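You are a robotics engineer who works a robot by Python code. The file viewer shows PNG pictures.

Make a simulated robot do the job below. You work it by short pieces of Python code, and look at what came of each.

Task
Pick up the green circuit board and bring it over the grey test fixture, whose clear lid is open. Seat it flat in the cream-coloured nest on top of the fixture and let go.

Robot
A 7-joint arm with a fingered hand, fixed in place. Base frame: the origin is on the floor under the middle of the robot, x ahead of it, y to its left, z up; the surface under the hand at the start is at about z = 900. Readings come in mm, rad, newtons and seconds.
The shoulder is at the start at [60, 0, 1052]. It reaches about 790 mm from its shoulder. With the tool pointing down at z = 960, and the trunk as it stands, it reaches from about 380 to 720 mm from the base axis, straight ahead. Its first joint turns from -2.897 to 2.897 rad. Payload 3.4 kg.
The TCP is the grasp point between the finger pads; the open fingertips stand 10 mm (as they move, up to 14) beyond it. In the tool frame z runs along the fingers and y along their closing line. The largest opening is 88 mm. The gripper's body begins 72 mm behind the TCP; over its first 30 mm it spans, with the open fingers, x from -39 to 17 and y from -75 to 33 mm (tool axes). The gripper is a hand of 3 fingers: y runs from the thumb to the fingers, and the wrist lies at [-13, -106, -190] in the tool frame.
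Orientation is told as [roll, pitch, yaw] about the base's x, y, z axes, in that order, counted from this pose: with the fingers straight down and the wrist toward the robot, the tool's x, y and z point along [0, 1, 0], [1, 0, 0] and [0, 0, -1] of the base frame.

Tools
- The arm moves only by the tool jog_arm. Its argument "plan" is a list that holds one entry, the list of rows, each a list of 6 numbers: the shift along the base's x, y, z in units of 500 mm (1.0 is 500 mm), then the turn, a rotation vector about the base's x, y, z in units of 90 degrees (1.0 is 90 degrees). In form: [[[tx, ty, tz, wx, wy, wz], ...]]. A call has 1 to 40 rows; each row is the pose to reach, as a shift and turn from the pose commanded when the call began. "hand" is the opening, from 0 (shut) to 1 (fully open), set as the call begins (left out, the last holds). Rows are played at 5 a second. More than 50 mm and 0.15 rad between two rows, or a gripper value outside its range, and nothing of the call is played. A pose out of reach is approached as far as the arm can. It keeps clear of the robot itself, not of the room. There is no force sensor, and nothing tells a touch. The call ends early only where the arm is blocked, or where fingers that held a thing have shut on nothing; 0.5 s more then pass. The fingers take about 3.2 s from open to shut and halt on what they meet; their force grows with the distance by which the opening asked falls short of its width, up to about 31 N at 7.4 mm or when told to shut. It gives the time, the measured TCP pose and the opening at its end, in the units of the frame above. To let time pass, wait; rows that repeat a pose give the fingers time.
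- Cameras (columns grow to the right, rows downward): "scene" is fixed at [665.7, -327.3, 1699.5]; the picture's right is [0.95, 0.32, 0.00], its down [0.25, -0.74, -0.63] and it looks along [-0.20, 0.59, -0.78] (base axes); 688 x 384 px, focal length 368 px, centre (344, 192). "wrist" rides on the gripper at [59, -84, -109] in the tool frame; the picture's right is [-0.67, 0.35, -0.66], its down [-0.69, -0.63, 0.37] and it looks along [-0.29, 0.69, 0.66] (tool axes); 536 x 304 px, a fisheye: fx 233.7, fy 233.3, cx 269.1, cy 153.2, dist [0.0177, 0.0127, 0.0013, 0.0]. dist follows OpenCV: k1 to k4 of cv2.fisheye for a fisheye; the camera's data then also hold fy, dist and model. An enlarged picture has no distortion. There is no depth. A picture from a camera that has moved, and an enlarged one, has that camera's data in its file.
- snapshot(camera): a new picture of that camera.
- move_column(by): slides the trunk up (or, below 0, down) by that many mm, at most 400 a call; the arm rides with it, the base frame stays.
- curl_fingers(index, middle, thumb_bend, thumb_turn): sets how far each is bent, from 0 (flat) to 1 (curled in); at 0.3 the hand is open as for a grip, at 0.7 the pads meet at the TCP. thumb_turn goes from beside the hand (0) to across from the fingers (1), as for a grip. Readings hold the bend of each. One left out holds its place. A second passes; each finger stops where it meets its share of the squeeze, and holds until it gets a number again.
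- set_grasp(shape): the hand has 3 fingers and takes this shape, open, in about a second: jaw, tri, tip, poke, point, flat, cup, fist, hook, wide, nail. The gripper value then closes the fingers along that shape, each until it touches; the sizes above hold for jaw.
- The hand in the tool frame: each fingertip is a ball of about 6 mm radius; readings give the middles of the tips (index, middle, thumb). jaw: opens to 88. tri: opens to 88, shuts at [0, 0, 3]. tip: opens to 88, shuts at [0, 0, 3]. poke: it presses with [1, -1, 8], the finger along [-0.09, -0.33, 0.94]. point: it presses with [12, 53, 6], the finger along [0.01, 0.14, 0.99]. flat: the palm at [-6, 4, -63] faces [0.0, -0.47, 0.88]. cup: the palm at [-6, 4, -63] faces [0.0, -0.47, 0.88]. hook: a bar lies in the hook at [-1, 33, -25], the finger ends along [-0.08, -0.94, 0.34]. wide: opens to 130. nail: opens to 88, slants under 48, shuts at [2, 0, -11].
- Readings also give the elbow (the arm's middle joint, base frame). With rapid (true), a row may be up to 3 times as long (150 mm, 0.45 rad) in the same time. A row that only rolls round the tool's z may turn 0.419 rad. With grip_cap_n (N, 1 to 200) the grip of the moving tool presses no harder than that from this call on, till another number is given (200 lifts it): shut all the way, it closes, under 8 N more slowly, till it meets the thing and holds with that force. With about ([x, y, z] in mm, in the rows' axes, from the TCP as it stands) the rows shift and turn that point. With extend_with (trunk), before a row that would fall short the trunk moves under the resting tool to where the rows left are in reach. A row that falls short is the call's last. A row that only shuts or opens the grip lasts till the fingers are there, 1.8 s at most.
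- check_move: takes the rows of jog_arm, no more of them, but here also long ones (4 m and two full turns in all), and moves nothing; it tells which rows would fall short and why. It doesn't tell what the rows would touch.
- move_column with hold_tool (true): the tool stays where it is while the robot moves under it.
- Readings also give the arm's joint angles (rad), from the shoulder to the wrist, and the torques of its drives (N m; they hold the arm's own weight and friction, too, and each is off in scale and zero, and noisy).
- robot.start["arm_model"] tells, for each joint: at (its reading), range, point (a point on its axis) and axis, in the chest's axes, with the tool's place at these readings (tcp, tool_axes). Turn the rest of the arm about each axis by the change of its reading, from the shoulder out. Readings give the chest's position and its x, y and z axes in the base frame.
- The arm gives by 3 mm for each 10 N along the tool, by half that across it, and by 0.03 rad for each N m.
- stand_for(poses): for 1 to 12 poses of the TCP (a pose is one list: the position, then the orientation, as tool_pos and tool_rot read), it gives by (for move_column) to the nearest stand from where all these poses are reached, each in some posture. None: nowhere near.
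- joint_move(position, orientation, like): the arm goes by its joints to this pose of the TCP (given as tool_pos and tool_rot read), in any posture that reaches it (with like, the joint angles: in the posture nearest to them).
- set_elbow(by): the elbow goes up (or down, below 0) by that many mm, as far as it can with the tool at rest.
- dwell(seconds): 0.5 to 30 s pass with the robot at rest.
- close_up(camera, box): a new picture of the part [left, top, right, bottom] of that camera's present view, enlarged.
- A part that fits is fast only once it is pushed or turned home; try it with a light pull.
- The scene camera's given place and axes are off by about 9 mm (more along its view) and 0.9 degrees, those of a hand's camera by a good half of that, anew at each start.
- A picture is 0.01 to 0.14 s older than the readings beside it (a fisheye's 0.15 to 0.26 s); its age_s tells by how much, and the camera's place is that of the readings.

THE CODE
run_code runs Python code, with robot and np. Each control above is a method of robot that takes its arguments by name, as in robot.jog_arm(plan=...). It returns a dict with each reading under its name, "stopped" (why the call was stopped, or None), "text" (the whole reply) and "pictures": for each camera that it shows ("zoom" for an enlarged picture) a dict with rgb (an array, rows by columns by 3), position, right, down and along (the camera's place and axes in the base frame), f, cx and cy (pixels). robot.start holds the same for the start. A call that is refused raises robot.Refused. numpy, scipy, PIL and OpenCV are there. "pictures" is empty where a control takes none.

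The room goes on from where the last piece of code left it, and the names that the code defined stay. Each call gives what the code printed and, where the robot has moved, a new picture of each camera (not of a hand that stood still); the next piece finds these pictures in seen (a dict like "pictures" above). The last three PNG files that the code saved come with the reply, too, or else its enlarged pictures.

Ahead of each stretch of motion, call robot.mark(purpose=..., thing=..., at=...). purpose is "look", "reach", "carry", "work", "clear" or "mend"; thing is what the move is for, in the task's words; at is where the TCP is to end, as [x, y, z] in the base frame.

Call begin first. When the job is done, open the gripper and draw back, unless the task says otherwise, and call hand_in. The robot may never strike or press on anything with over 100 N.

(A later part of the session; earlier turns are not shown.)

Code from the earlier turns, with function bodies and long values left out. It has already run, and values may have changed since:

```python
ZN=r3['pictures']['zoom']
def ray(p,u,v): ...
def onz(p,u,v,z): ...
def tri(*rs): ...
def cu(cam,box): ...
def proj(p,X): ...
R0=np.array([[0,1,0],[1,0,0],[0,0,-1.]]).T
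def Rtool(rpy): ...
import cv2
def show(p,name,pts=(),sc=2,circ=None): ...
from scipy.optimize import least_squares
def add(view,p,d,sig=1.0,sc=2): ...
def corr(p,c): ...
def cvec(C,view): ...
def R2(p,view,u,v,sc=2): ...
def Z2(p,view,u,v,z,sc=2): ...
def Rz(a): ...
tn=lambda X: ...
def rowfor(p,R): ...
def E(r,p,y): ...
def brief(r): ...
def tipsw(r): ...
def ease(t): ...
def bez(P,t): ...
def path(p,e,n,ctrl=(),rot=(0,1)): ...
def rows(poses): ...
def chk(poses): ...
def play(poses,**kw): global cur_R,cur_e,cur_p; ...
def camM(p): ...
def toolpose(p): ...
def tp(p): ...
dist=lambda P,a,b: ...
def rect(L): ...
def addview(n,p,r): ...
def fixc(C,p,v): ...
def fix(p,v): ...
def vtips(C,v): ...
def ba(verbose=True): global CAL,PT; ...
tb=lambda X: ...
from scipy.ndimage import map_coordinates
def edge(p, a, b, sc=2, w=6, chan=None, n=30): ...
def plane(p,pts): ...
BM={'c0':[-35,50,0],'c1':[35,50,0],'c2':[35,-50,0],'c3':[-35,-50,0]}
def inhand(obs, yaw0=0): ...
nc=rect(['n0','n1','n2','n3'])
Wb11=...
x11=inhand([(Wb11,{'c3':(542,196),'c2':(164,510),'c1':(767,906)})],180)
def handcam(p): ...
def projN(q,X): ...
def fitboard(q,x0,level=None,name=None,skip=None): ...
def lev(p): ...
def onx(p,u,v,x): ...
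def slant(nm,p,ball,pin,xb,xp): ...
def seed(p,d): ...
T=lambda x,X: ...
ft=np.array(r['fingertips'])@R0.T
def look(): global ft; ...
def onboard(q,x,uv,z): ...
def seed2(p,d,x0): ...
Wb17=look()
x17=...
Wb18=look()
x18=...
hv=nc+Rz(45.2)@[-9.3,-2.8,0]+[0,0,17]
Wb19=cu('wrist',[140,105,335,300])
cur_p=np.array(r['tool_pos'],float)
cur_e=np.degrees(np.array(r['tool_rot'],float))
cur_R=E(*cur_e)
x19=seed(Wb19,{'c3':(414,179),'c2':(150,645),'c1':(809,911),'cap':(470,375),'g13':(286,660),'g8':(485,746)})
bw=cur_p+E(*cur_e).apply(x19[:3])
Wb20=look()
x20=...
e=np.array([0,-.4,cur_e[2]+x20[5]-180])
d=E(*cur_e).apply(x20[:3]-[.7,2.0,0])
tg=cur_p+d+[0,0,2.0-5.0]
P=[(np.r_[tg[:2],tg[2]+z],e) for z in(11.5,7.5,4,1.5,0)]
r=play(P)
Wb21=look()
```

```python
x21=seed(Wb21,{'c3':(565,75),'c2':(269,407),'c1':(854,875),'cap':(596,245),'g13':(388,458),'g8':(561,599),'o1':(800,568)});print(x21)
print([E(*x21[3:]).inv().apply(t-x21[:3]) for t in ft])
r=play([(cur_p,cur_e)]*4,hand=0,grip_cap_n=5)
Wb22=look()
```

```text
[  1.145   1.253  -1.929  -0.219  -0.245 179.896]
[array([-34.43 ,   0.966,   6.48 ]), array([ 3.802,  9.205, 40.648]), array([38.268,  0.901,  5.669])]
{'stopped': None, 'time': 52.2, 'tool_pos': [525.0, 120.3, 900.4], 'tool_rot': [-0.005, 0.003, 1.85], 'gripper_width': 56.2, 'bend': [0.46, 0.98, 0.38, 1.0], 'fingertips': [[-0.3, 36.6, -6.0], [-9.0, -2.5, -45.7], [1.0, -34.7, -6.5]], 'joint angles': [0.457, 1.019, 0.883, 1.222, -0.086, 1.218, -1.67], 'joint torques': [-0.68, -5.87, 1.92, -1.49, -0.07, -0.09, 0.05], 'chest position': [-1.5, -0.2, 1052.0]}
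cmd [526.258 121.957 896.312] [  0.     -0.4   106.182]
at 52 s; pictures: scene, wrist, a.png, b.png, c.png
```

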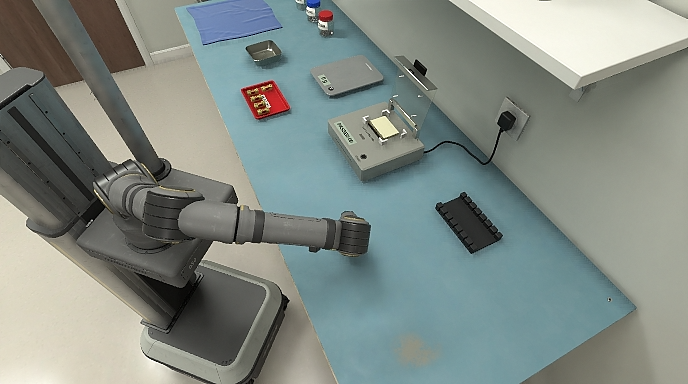

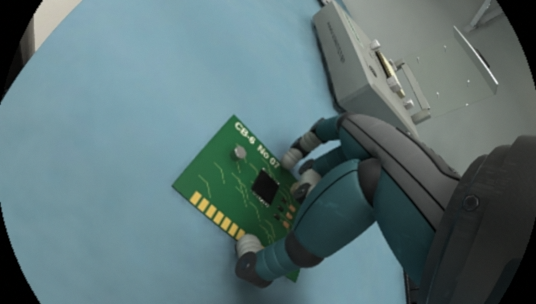

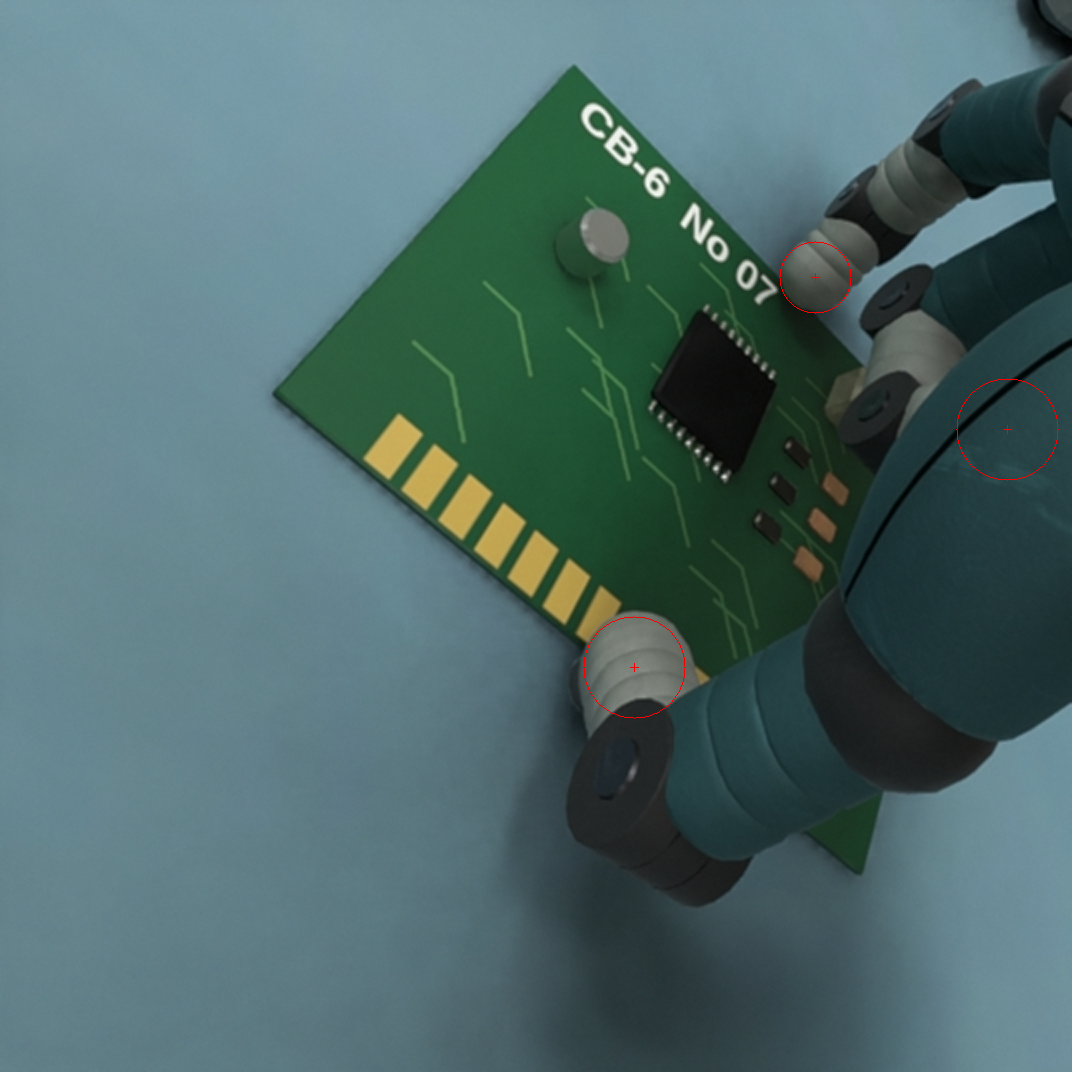

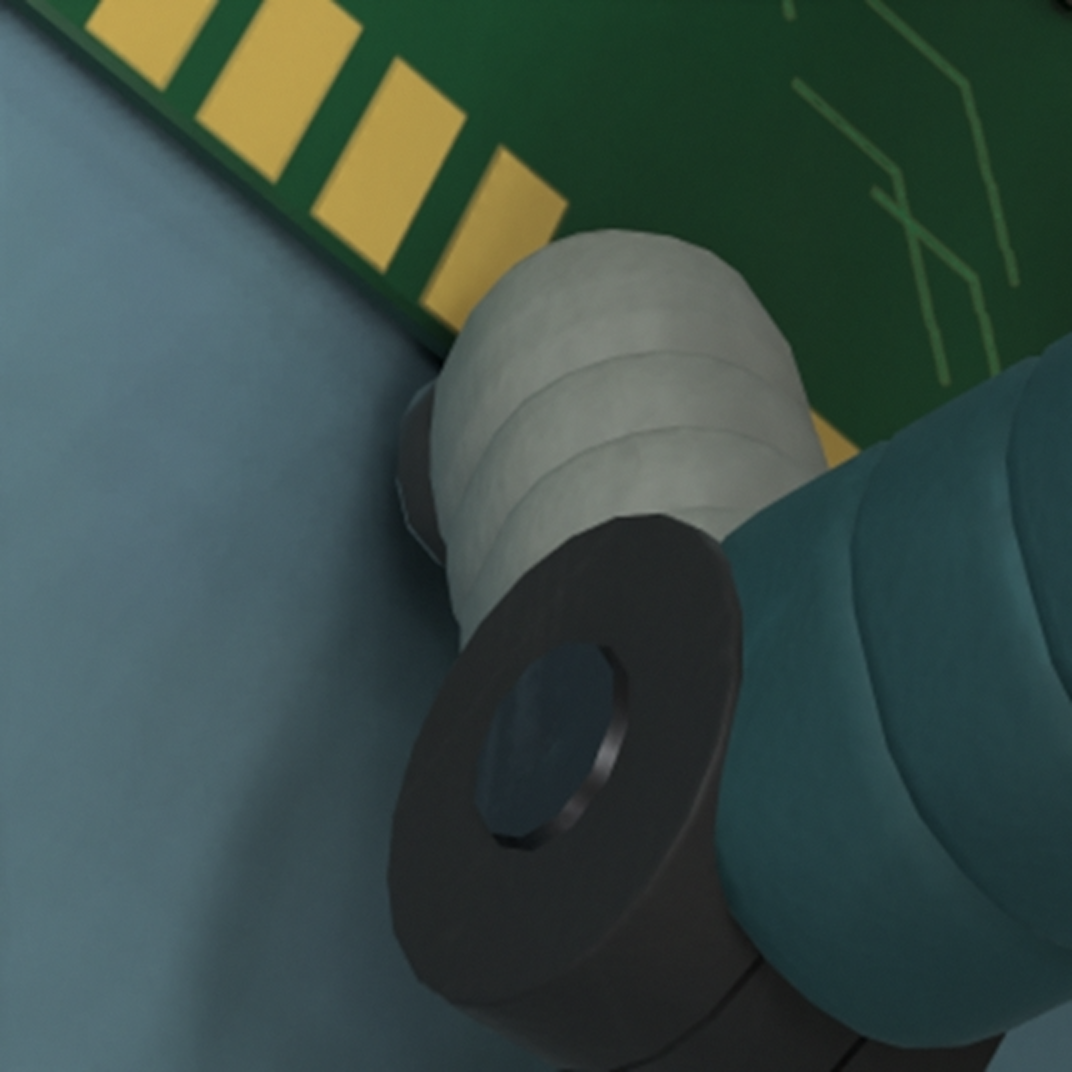

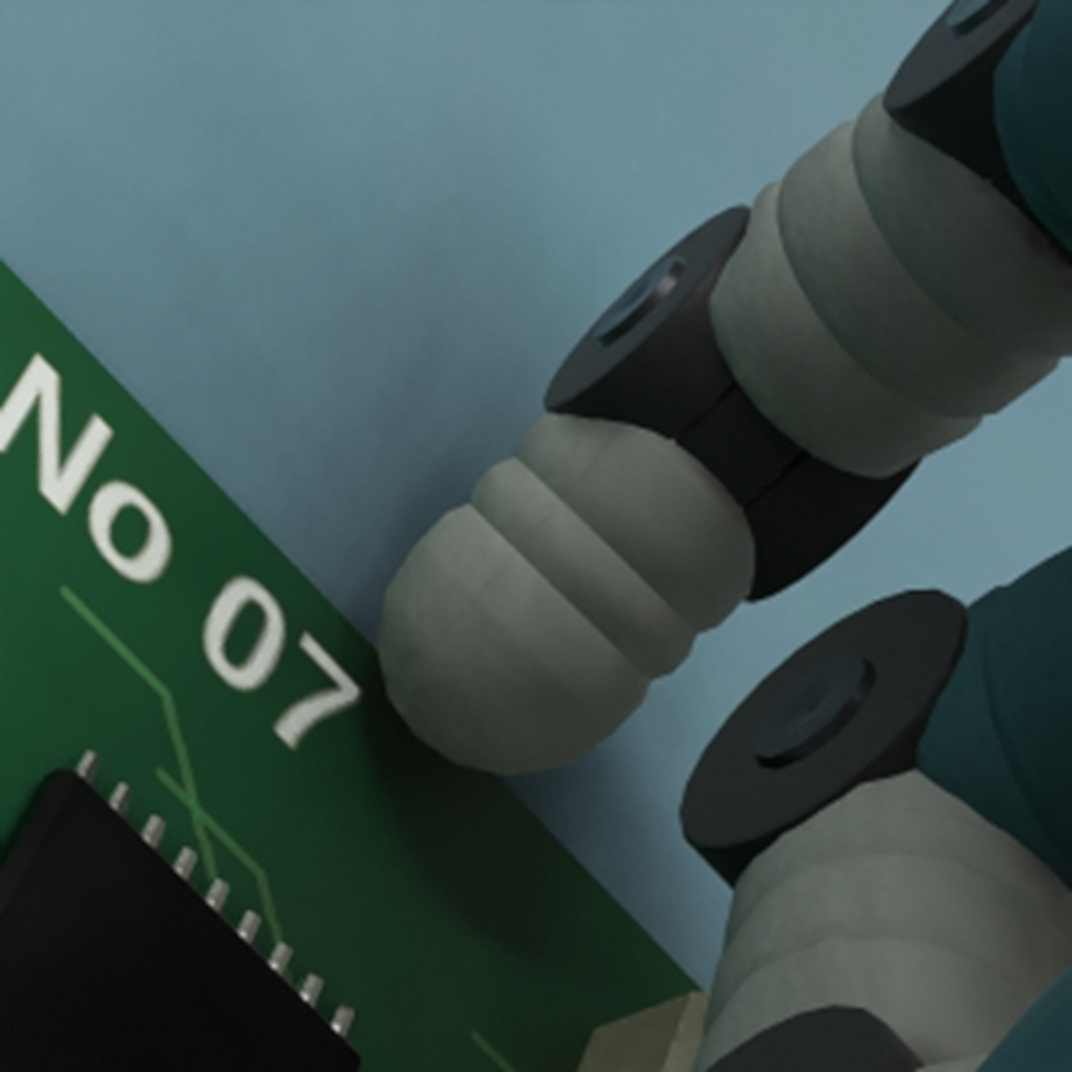

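```python
F22={'c3':(574,64),'c2':(274,392),'c1':(862,875),'cap':(605,235),'g13':(393,447),'g8':(567,592),'o1':(808,564)}
x22=seed(Wb22,F22);print(x22);x22b=seed2(Wb22,F22,x22)
slant('thumb',Wb22,(639,664),(617,768),1,7);slant('index',Wb22,(812,277),(850,198),.3,7.3)
print([E(*x22[3:]).inv().apply(t-x22[:3]) for t in list(ft)+[R0@onx(Wb22,639,664,1),R0@onx(Wb22,812,277,.3)]])
print([E(*x17[3:]).inv().apply(t-x17[:3]) for t in [R0@onx(Wb17,675,611,1),R0@onx(Wb17,817,299,.3)]])
```

```text
[  1.249   1.766   0.459  -0.136   0.009 179.378]
[  1.187   1.811   0.481  -0.257  -0.21  179.405] [-0.2 -0.1  0.5 -0.9  0.  -0.5 -0.1 -0.  -0.2  0.6 -0.5  0.7  0.6  0.3]
thumb [  1.  -34.4  -7.3] [  7.  -50.5 -21.9] len 21.6 slant 48.0
index [ 0.3 35.8 -6.2] [  7.3  40.9 -19.1] len 13.8 slant -22.0
[array([-35.372,   1.669,   5.539]), array([ 3.625, 10.699, 45.267]), array([35.938,  1.142,  6.05 ]), array([35.679,  1.137,  6.887]), array([-34.566,   1.078,   5.75 ])]
[array([37.445,  1.664,  5.652]), array([-18.618,   2.702,   7.766])]
at 52 s; pictures: none, as the robot has not moved
```

```python
r=play([(cur_p,cur_e)]*3,hand=0,grip_cap_n=9)
Wb23=look()
```

```text
{'stopped': None, 'time': 52.9, 'tool_pos': [525.3, 120.3, 900.3], 'tool_rot': [-0.005, 0.003, 1.849], 'gripper_width': 56.3, 'bend': [0.46, 1.0, 0.38, 1.0], 'fingertips': [[-0.3, 36.6, -6.0], [-7.9, -1.5, -48.8], [1.0, -34.7, -6.5]], 'joint angles': [0.457, 1.019, 0.883, 1.222, -0.086, 1.216, -1.67], 'joint torques': [-0.54, -5.99, 2.05, -1.27, -0.05, 0.09, 0.02], 'chest position': [-1.4, -0.2, 1052.0]}
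cmd [526.258 121.957 896.312] [  0.     -0.4   106.182]
at 53 s; pictures: scene, wrist, a.png, b.png, c.png
```

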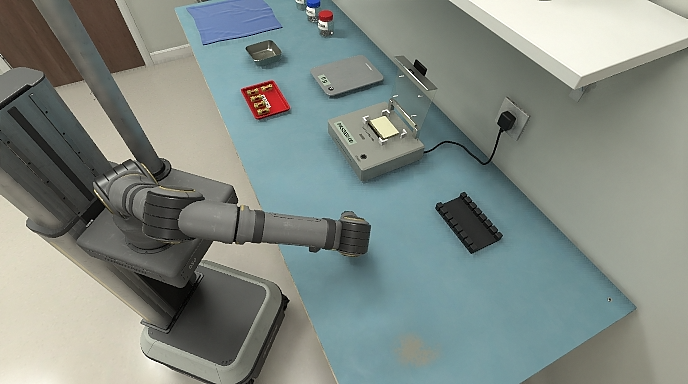

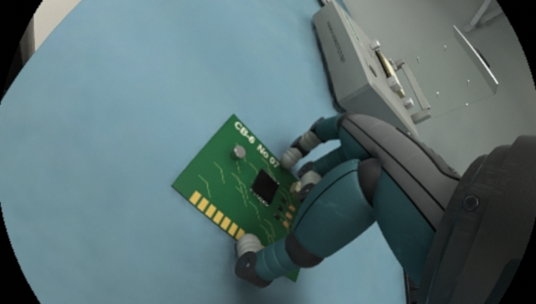

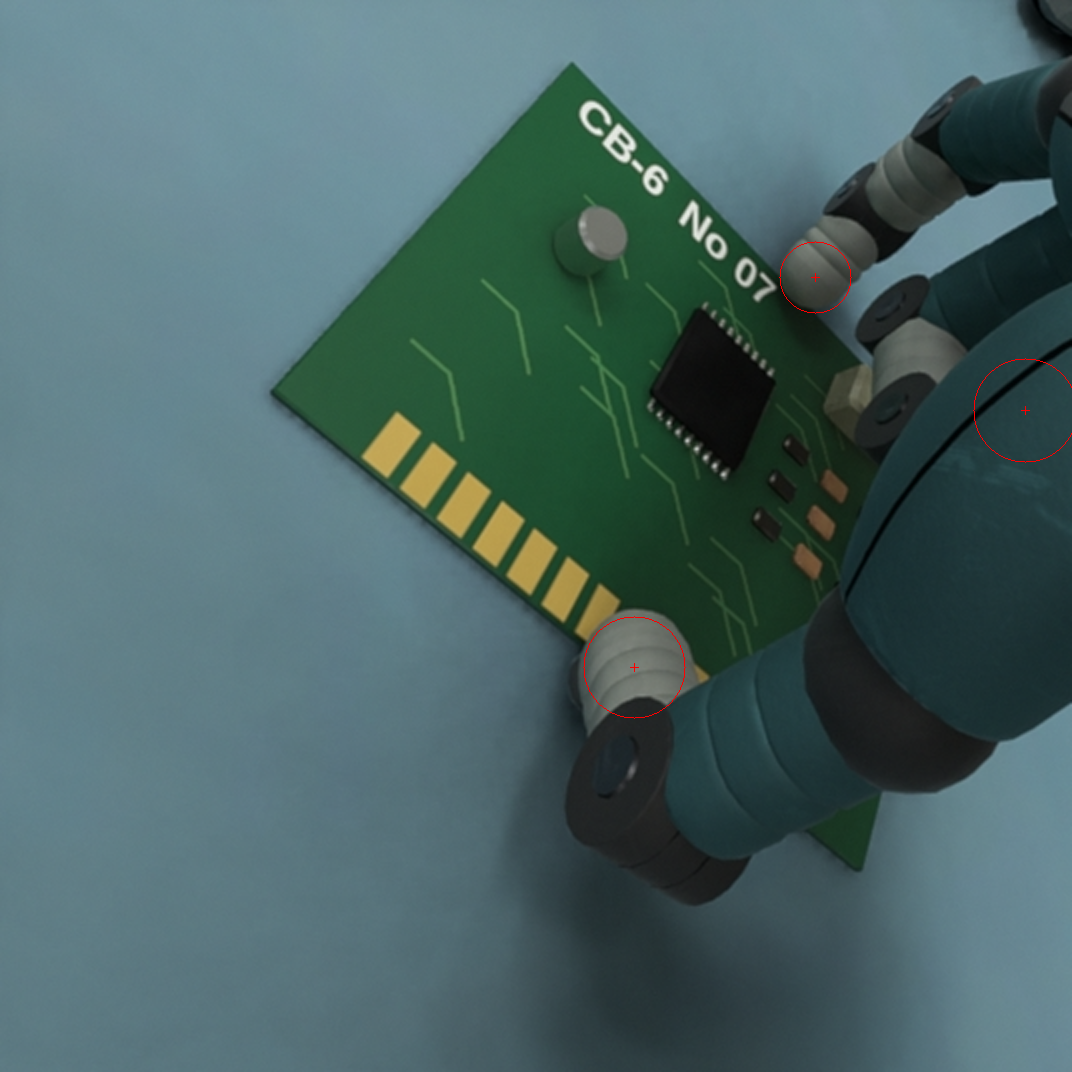

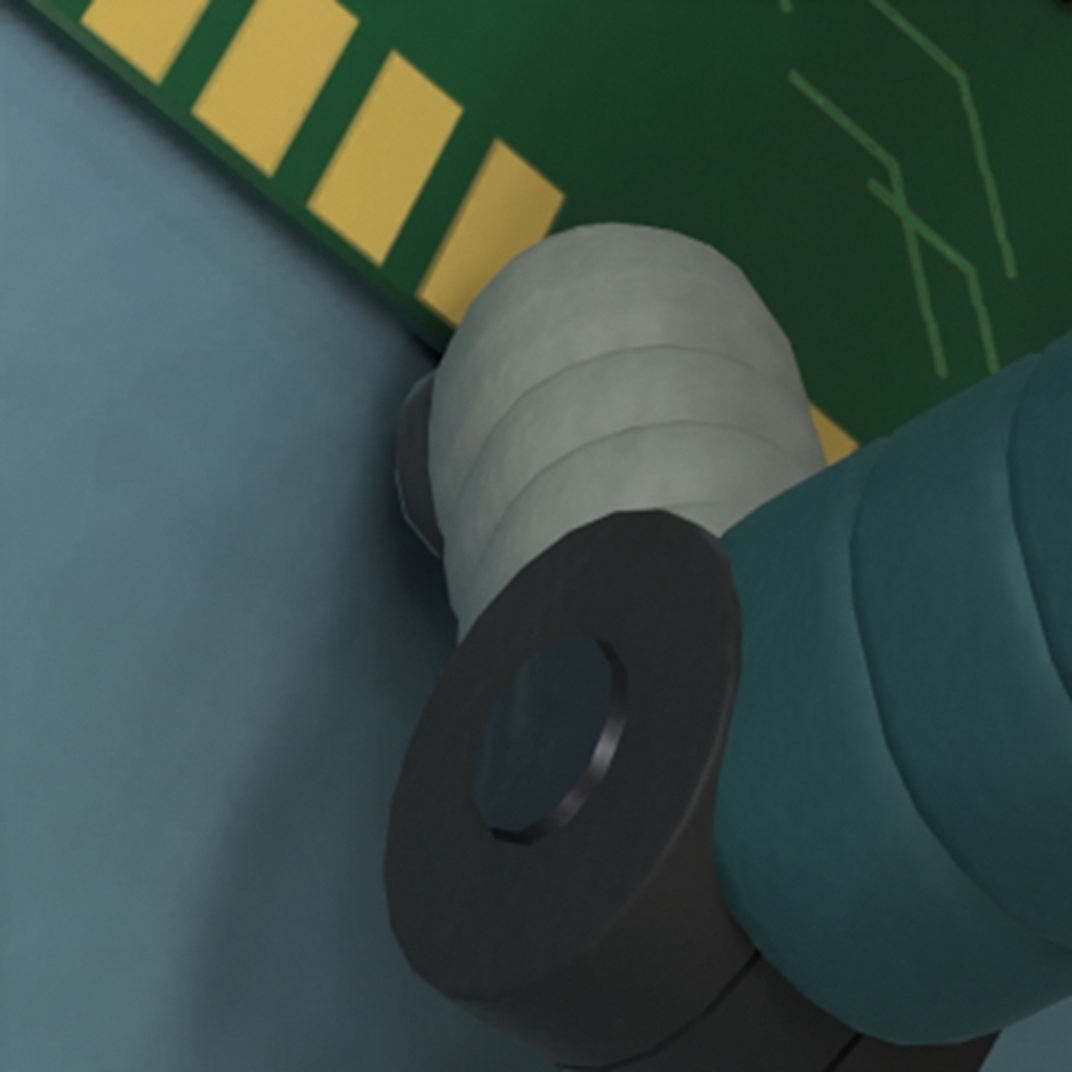

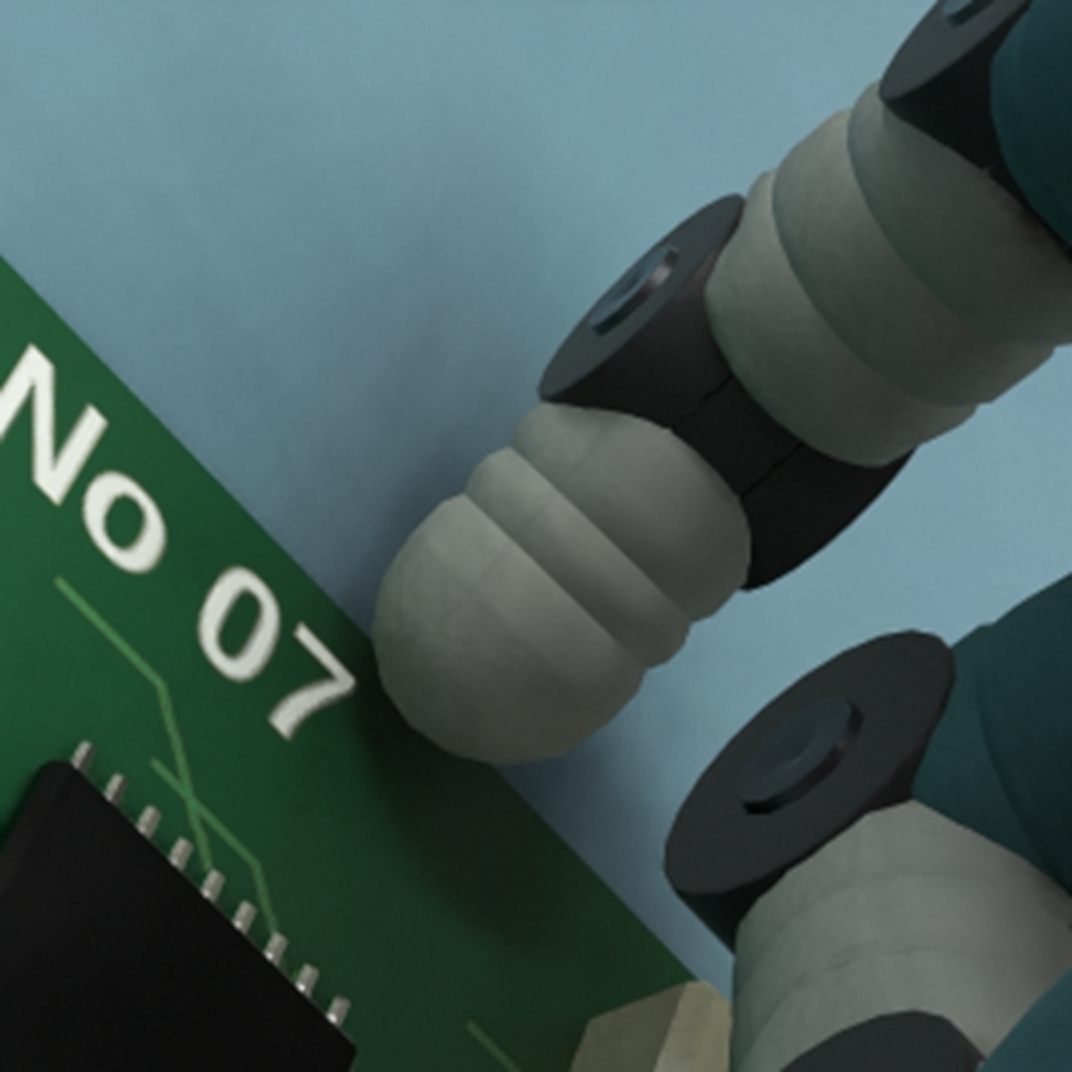

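```python
pl=nc+Rz(45.2)@[-1.2,-2,0]+[0,0,1]
robot.mark(purpose='carry',thing='green circuit board',at=[float(a) for a in pl])
r=play(path(cur_p+[-1,-1,11],cur_e+[0,.4,0],5))
Wb24=look()
```

```text
{'stopped': None, 'time': 54.5, 'tool_pos': [523.8, 120.1, 907.2], 'tool_rot': [0.0, -0.005, 1.853], 'gripper_width': 56.5, 'bend': [0.46, 1.0, 0.38, 1.0], 'fingertips': [[1.0, 36.0, -5.7], [-7.9, -1.5, -48.8], [0.0, -34.8, -6.2]], 'joint angles': [0.464, 1.009, 0.89, 1.222, -0.077, 1.234, -1.67], 'joint torques': [-0.84, -8.66, 4.2, -3.27, 0.39, 0.11, 0.16], 'chest position': [0.2, 0.2, 1052.6]}
cmd [525.258 120.957 907.312] [  0.      0.    106.182]
at 55 s; pictures: scene, wrist, a.png, b.png, c.png
```

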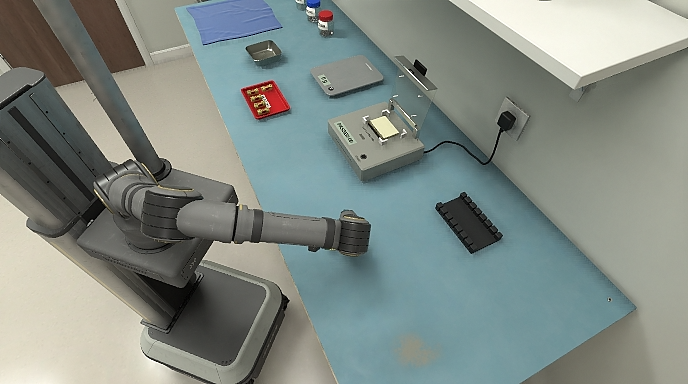

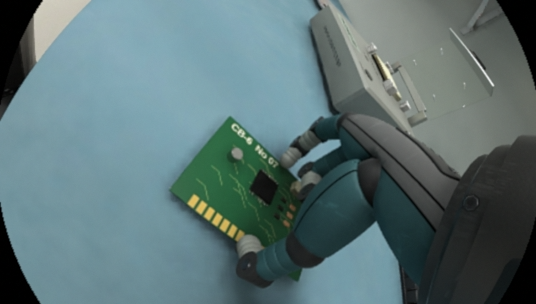

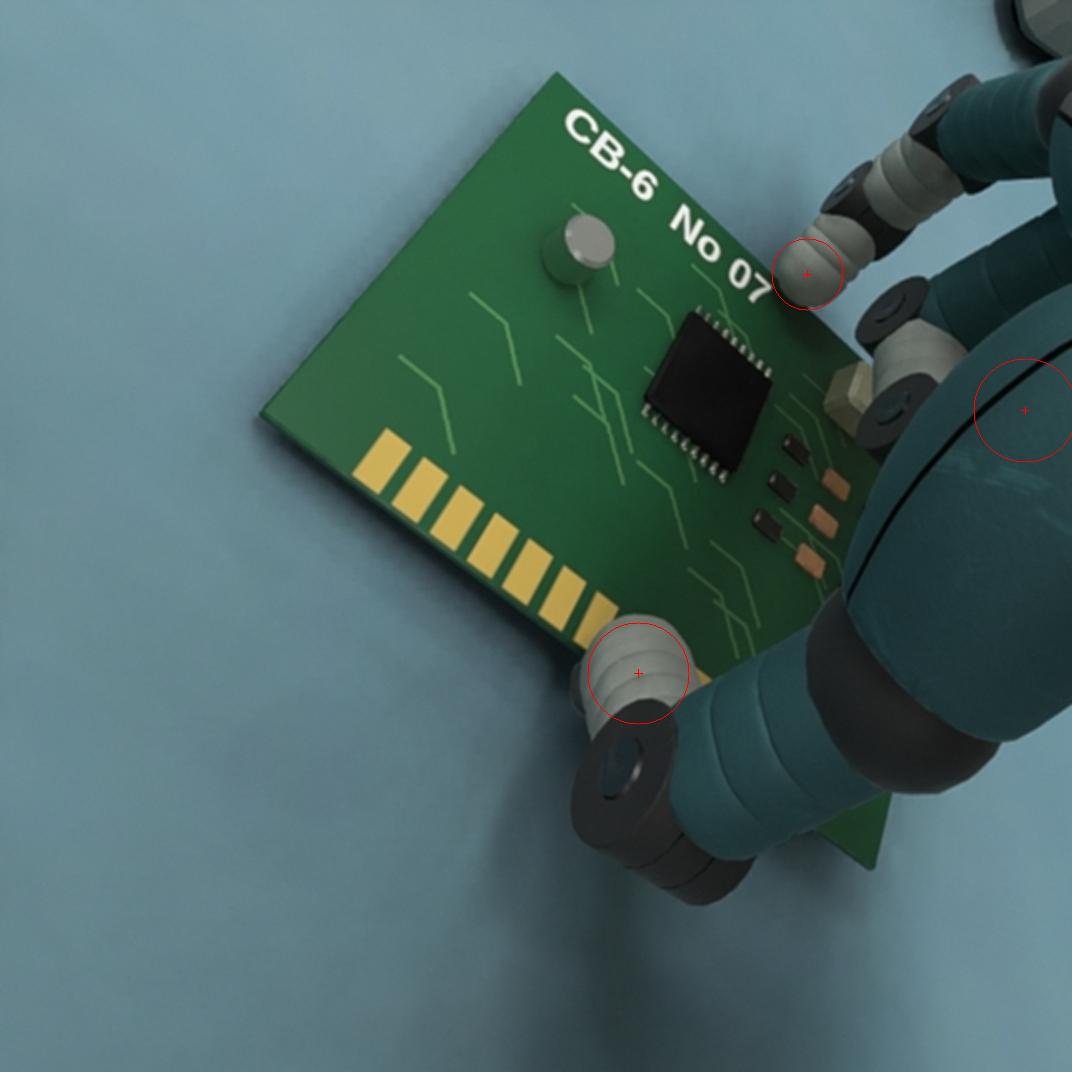

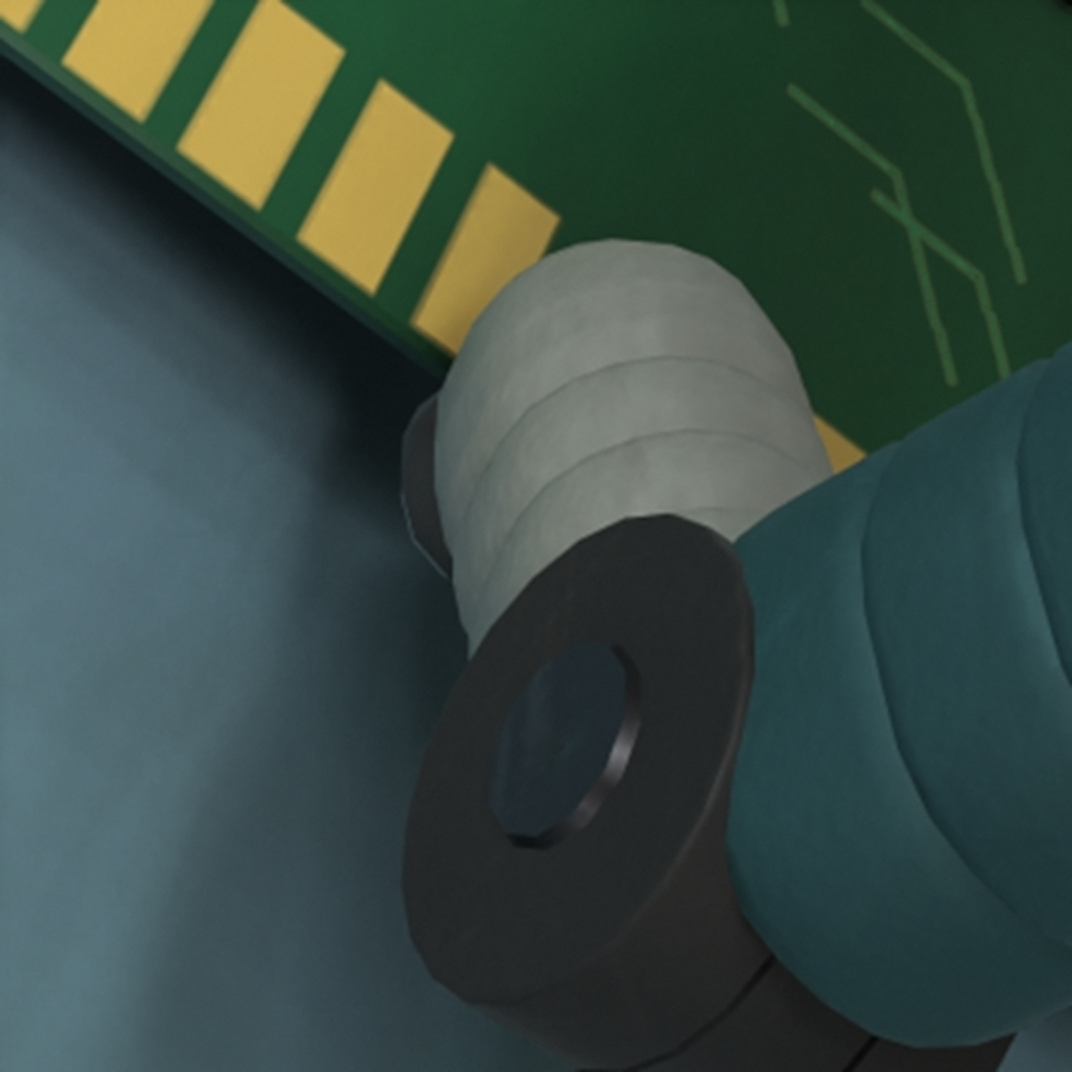

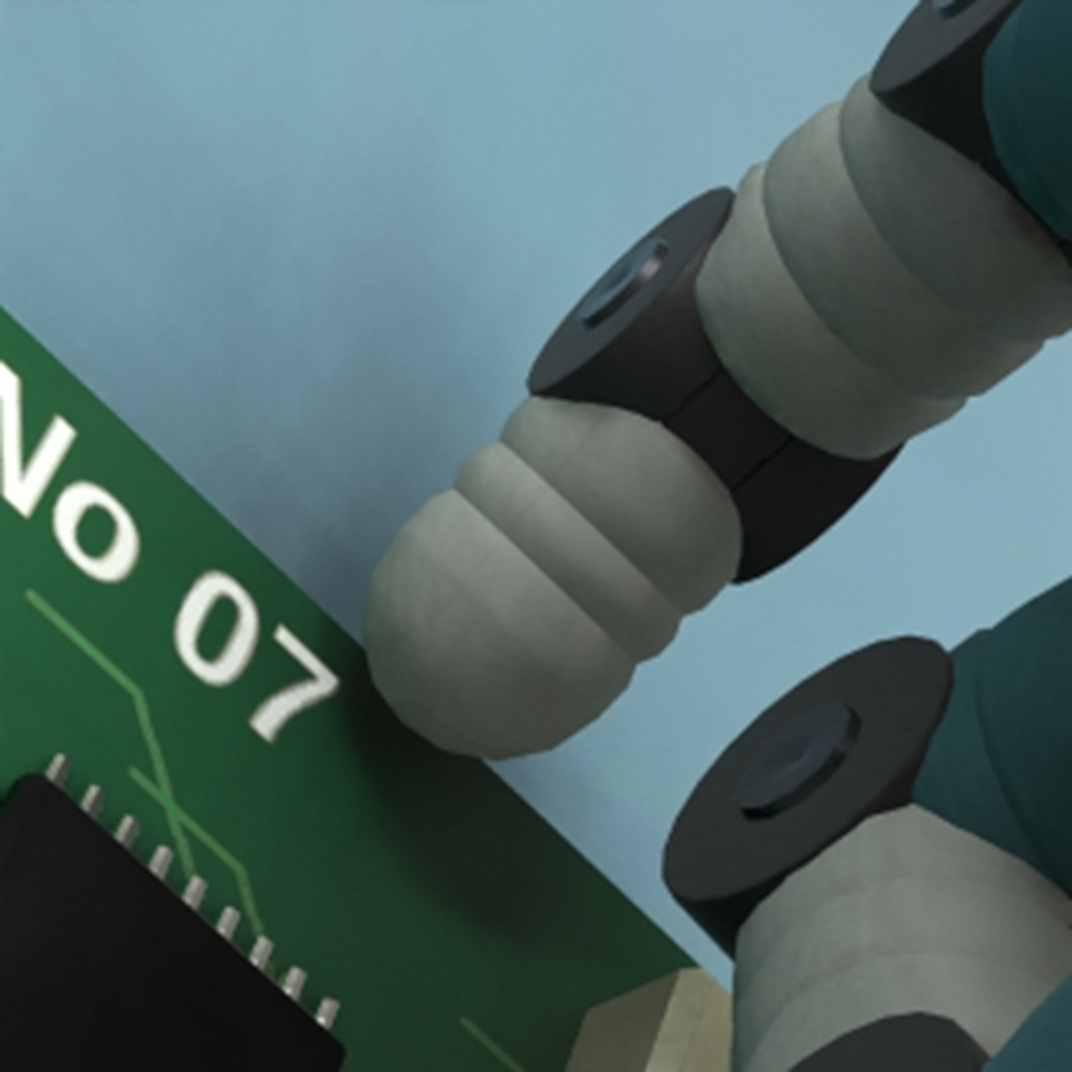

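```python
from scipy.ndimage import gaussian_filter
# reference texture from the fully visible, edge-fitted view Wb11
xr=fitboard(handcam(Wb11),x11);qr=handcam(Wb11)
def feat(q,sg):
    g=np.log(q['rgb'][...,0].astype(float)+25);return gaussian_filter(g,sg)
uu,vv=np.meshgrid(np.arange(-34,34.1,.35),np.arange(-49,49.1,.35));G=np.c_[uu.ravel(),vv.ravel(),0*uu.ravel()]
REG=[(-34,-24,-46,-24),(-34,-24,-24,-3),(26,34.3,-40,-24),(26,34.3,-24,-7),(4,24,-45,-15)]
def track(p,x0,regs=REG,extra=None,q=None):
    q=q or handcam(p);x=np.array(x0,float)
    S=[G[(G[:,0]>a)&(G[:,0]<b)&(G[:,1]>c)&(G[:,1]<d)] for a,b,c,d in regs]
    for sg in(4,2,1):
        A=feat(qr,sg);B=feat(q,sg)
        ref=[map_coordinates(A,projN(qr,T(xr,X)).T[::-1],order=1) for X in S];ref=[a-a.mean() for a in ref]
        def f(x):
            o=[]
            for X,a in zip(S,ref):
                b=map_coordinates(B,projN(q,T(x,X)).T[::-1],order=1,mode='nearest');b=b-b.mean();o.append(b/(b.std()+1e-6)*a.std()-a)
            return np.concatenate(o)
        so=least_squares(f,x,diff_step=None,max_nfev=25);x=so.x
    print('track centre',x[:3].round(2),'rpy',x[3:].round(2),'rms',np.sqrt(np.mean(so.fun**2)).round(3));return x
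x22t=track(Wb22,x22);x23t=track(Wb23,x22)
x24=seed2(Wb24,{'c3':(557,70),'c2':(259,412),'c1':(875,871),'cap':(590,241),'g13':(382,461),'g8':(562,598),'o1':(811,561)},x22)
x24t=track(Wb24,x24)
track(Wb17,x17);track(Wb18,x18)
```

```text
centre [-25.69  26.84 -20.94] rpy [  0.28  -0.71 180.04] conn [ -2.16  -3.14 -21.08] n 127 mad 0.12
track centre [1.42 1.77 0.61] rpy [ -0.14  -0.3  179.29] rms 0.057
track centre [1.51 2.15 0.71] rpy [ -0.14  -0.27 179.45] rms 0.058
[  0.879   2.148   0.221   2.483   0.455 180.656] [-0.1  0.2  0.5 -1.  -0.1 -0.6  0.1 -0.3 -0.6  0.7 -0.2  0.9  0.5  0.2]
track centre [1.08 2.11 0.23] rpy [  2.31   0.15 180.62] rms 0.055
track centre [9.56 2.85 3.48] rpy [  0.38  -1.81 180.34] rms 0.061
track centre [9.91 2.78 3.31] rpy [  0.3   -2.46 180.71] rms 0.062
at 55 s; pictures: none, as the robot has not moved
```

```python
def sync(r):
    global cur_p,cur_e,cur_R
    if r['stopped'] and 'measured' in r['stopped']:
        cur_p=np.array(r['tool_pos'],float);cur_e=np.degrees(np.array(r['tool_rot'],float));cur_R=E(*cur_e)
r=play(path([500,190,909],[2.2,0.3,58],12));sync(r)
Wb25=look()
x25t=track(Wb25,x24t)
```

```text
{'stopped': None, 'time': 57.3, 'tool_pos': [500.0, 188.1, 910.7], 'tool_rot': [0.034, 0.002, 1.01], 'gripper_width': 56.2, 'bend': [0.47, 1.0, 0.38, 1.0], 'fingertips': [[1.2, 35.5, -7.4], [-7.9, -1.5, -48.8], [2.1, -35.9, -6.1]], 'joint angles': [0.429, 0.606, 0.794, 1.794, 0.15, 0.461, -0.944], 'joint torques': [-0.41, -6.46, 2.65, -3.19, 0.25, -0.24, 0.16], 'chest position': [-0.0, 0.4, 1052.6]}
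cmd [500. 190. 909.] [ 2.2  0.3 58. ]
track centre [0.81 2.67 0.25] rpy [  1.71   0.42 179.83] rms 0.05
at 57 s; pictures: scene, wrist, a.png, b.png, c.png
```

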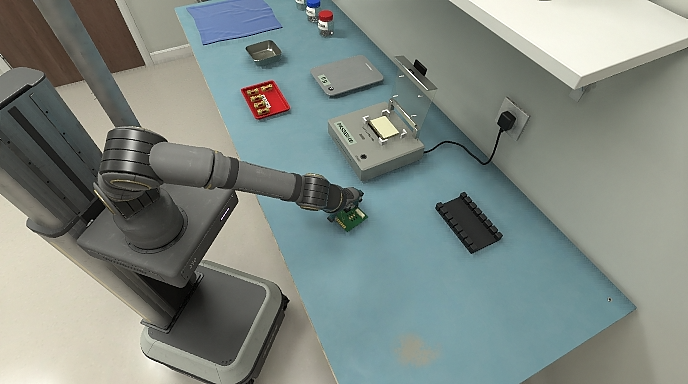

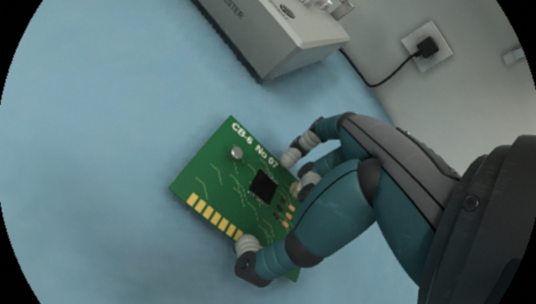

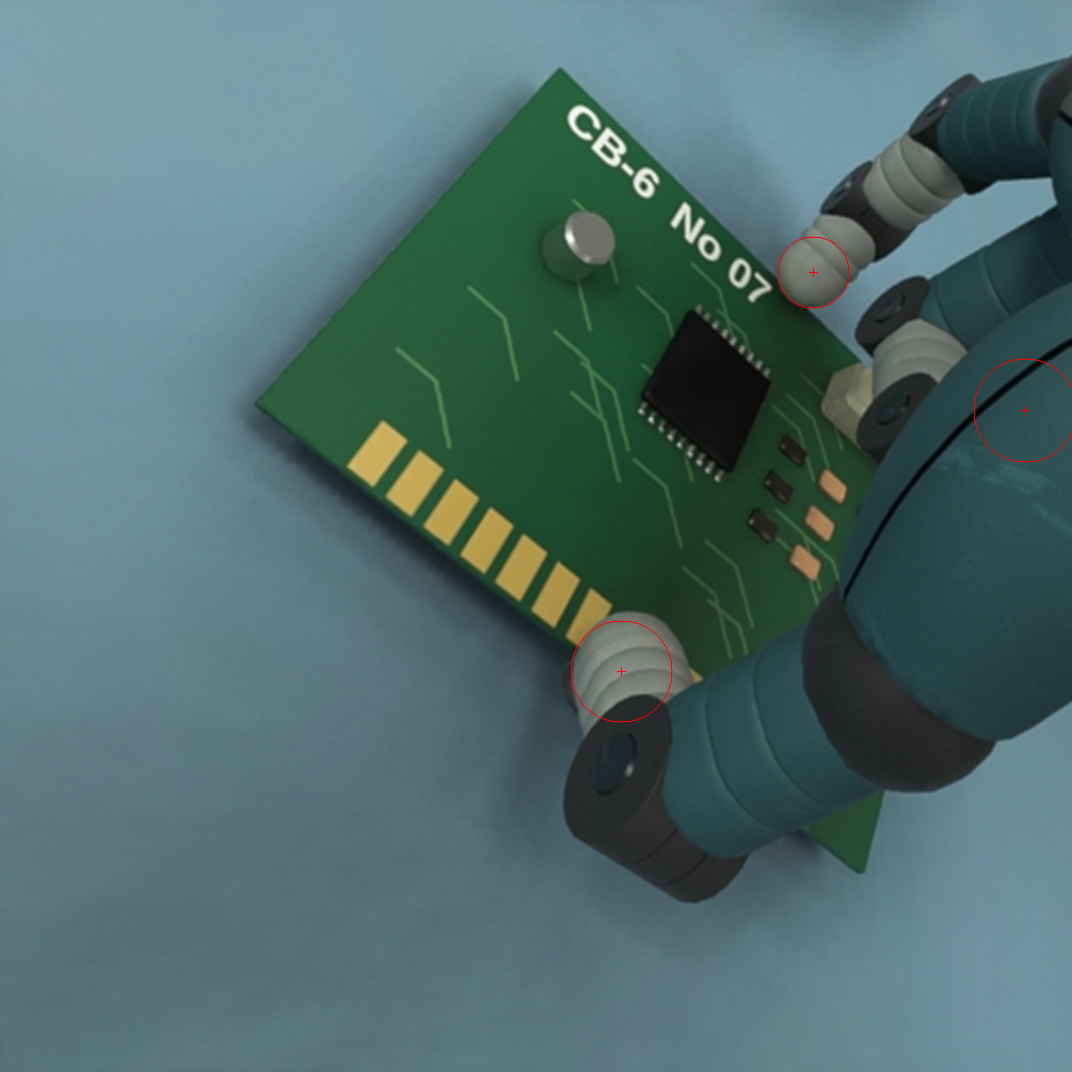

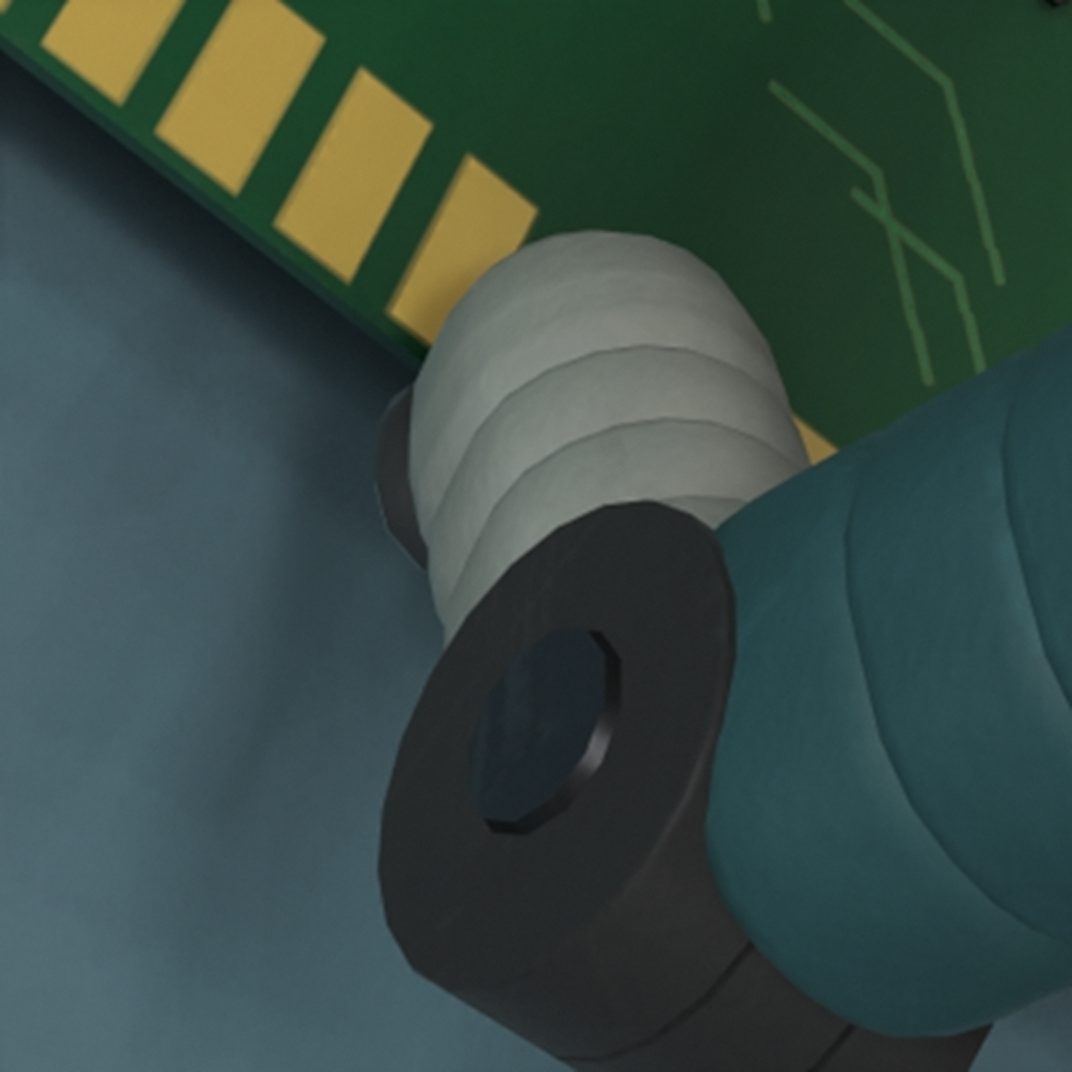

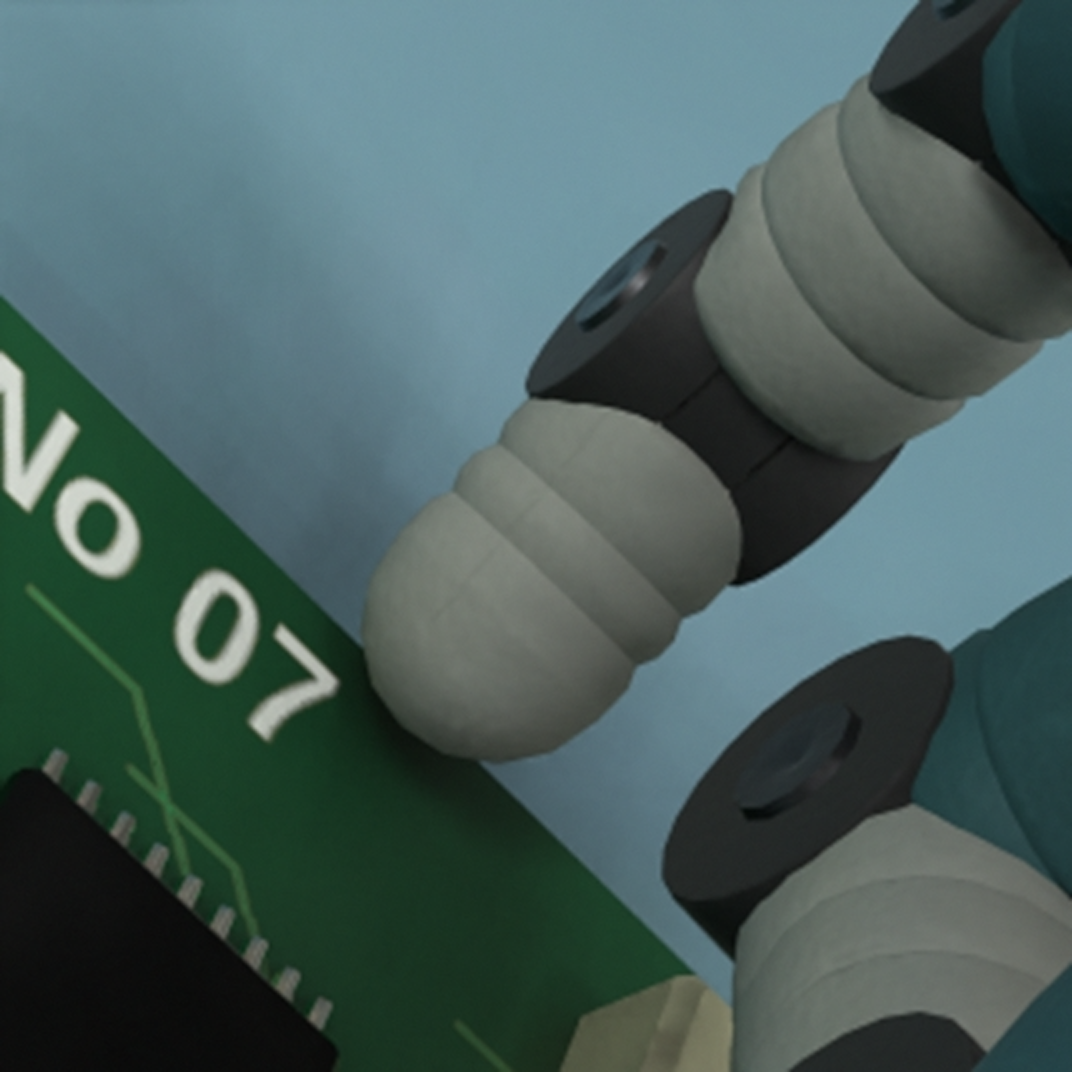

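```python
ZN2=cu('scene',[355,100,425,150])
g=lambda p:cv2.cvtColor(p['rgb'],cv2.COLOR_RGB2GRAY).astype(np.float32)
print(cv2.phaseCorrelate(g(ZN),g(ZN2)))
print('PIP',onx(Wb25,938,105,8.5),'DIP',onx(Wb25,843,193,7.5))
e=np.array([1.9,.4,45.3])
hv=nc-E(*e).apply(x25t[:3])+[0,0,17.5]
P=path(hv,e,20,ctrl=[cur_p+[-8,0,95],cur_p+[-15,30,110],hv+[-45,-75,22],hv+[-4,-5,8]],rot=(0,.75))
for p,ee in P:
    C=np.array([tn(p+E(*ee).apply(T(x25t,BM[n]))) for n in('c0','c1','c2','c3')]);print(p.round(0),'lead x',C[:,0].max().round(0),'z',C[:,2].min().round(1))
chk(P+[(hv-[0,0,17],e)])
pts=[nc+Rz(45.3)@[a*36.5,b*51.5,z] for a in(1,-1) for b in(1,-1) for z in(7,)]
show(fix(ZN2,'S'),'a.png',pts)
```

```text
((-0.007190104151845844, -0.005308532895554663), 0.9952325429629396)
PIP [  8.5    53.654 -34.387] DIP [  7.5    43.552 -16.745]
[500. 190. 912.] lead x -165.0 z -57.6
[499. 190. 922.] lead x -166.0 z -48.3
[498. 191. 935.] lead x -167.0 z -34.9
[496. 194. 950.] lead x -166.0 z -19.6
[494. 200. 966.] lead x -164.0 z -4.2
[492. 211. 979.] lead x -158.0 z 9.6
[490. 228. 991.] lead x -149.0 z 20.7
[489. 251. 999.] lead x -134.0 z 28.8
[ 489.  280. 1003.] lead x -115.0 z 33.6
[ 491.  312. 1005.] lead x -92.0 z 35.6
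[ 493.  345. 1005.] lead x -67.0 z 35.3
[ 497.  377. 1003.] lead x -43.0 z 33.5
[ 502.  404. 1000.] lead x -20.0 z 30.7
[508. 427. 997.] lead x -1.0 z 27.6
[513. 443. 994.] lead x 14.0 z 24.6
[517. 453. 992.] lead x 24.0 z 22.0
[520. 459. 990.] lead x 31.0 z 20.0
[521. 462. 988.] lead x 34.0 z 18.5
[522. 463. 987.] lead x 35.0 z 17.6
[522. 463. 987.] lead x 35.0 z 17.3
every row is in reach
fingertips at the last pose, as now bent (base frame): [[546.0, 487.0, 978.0], [527.0, 453.0, 1020.0], [495.0, 436.0, 977.0]]
at 57 s; pictures: scene, wrist, a.png
```

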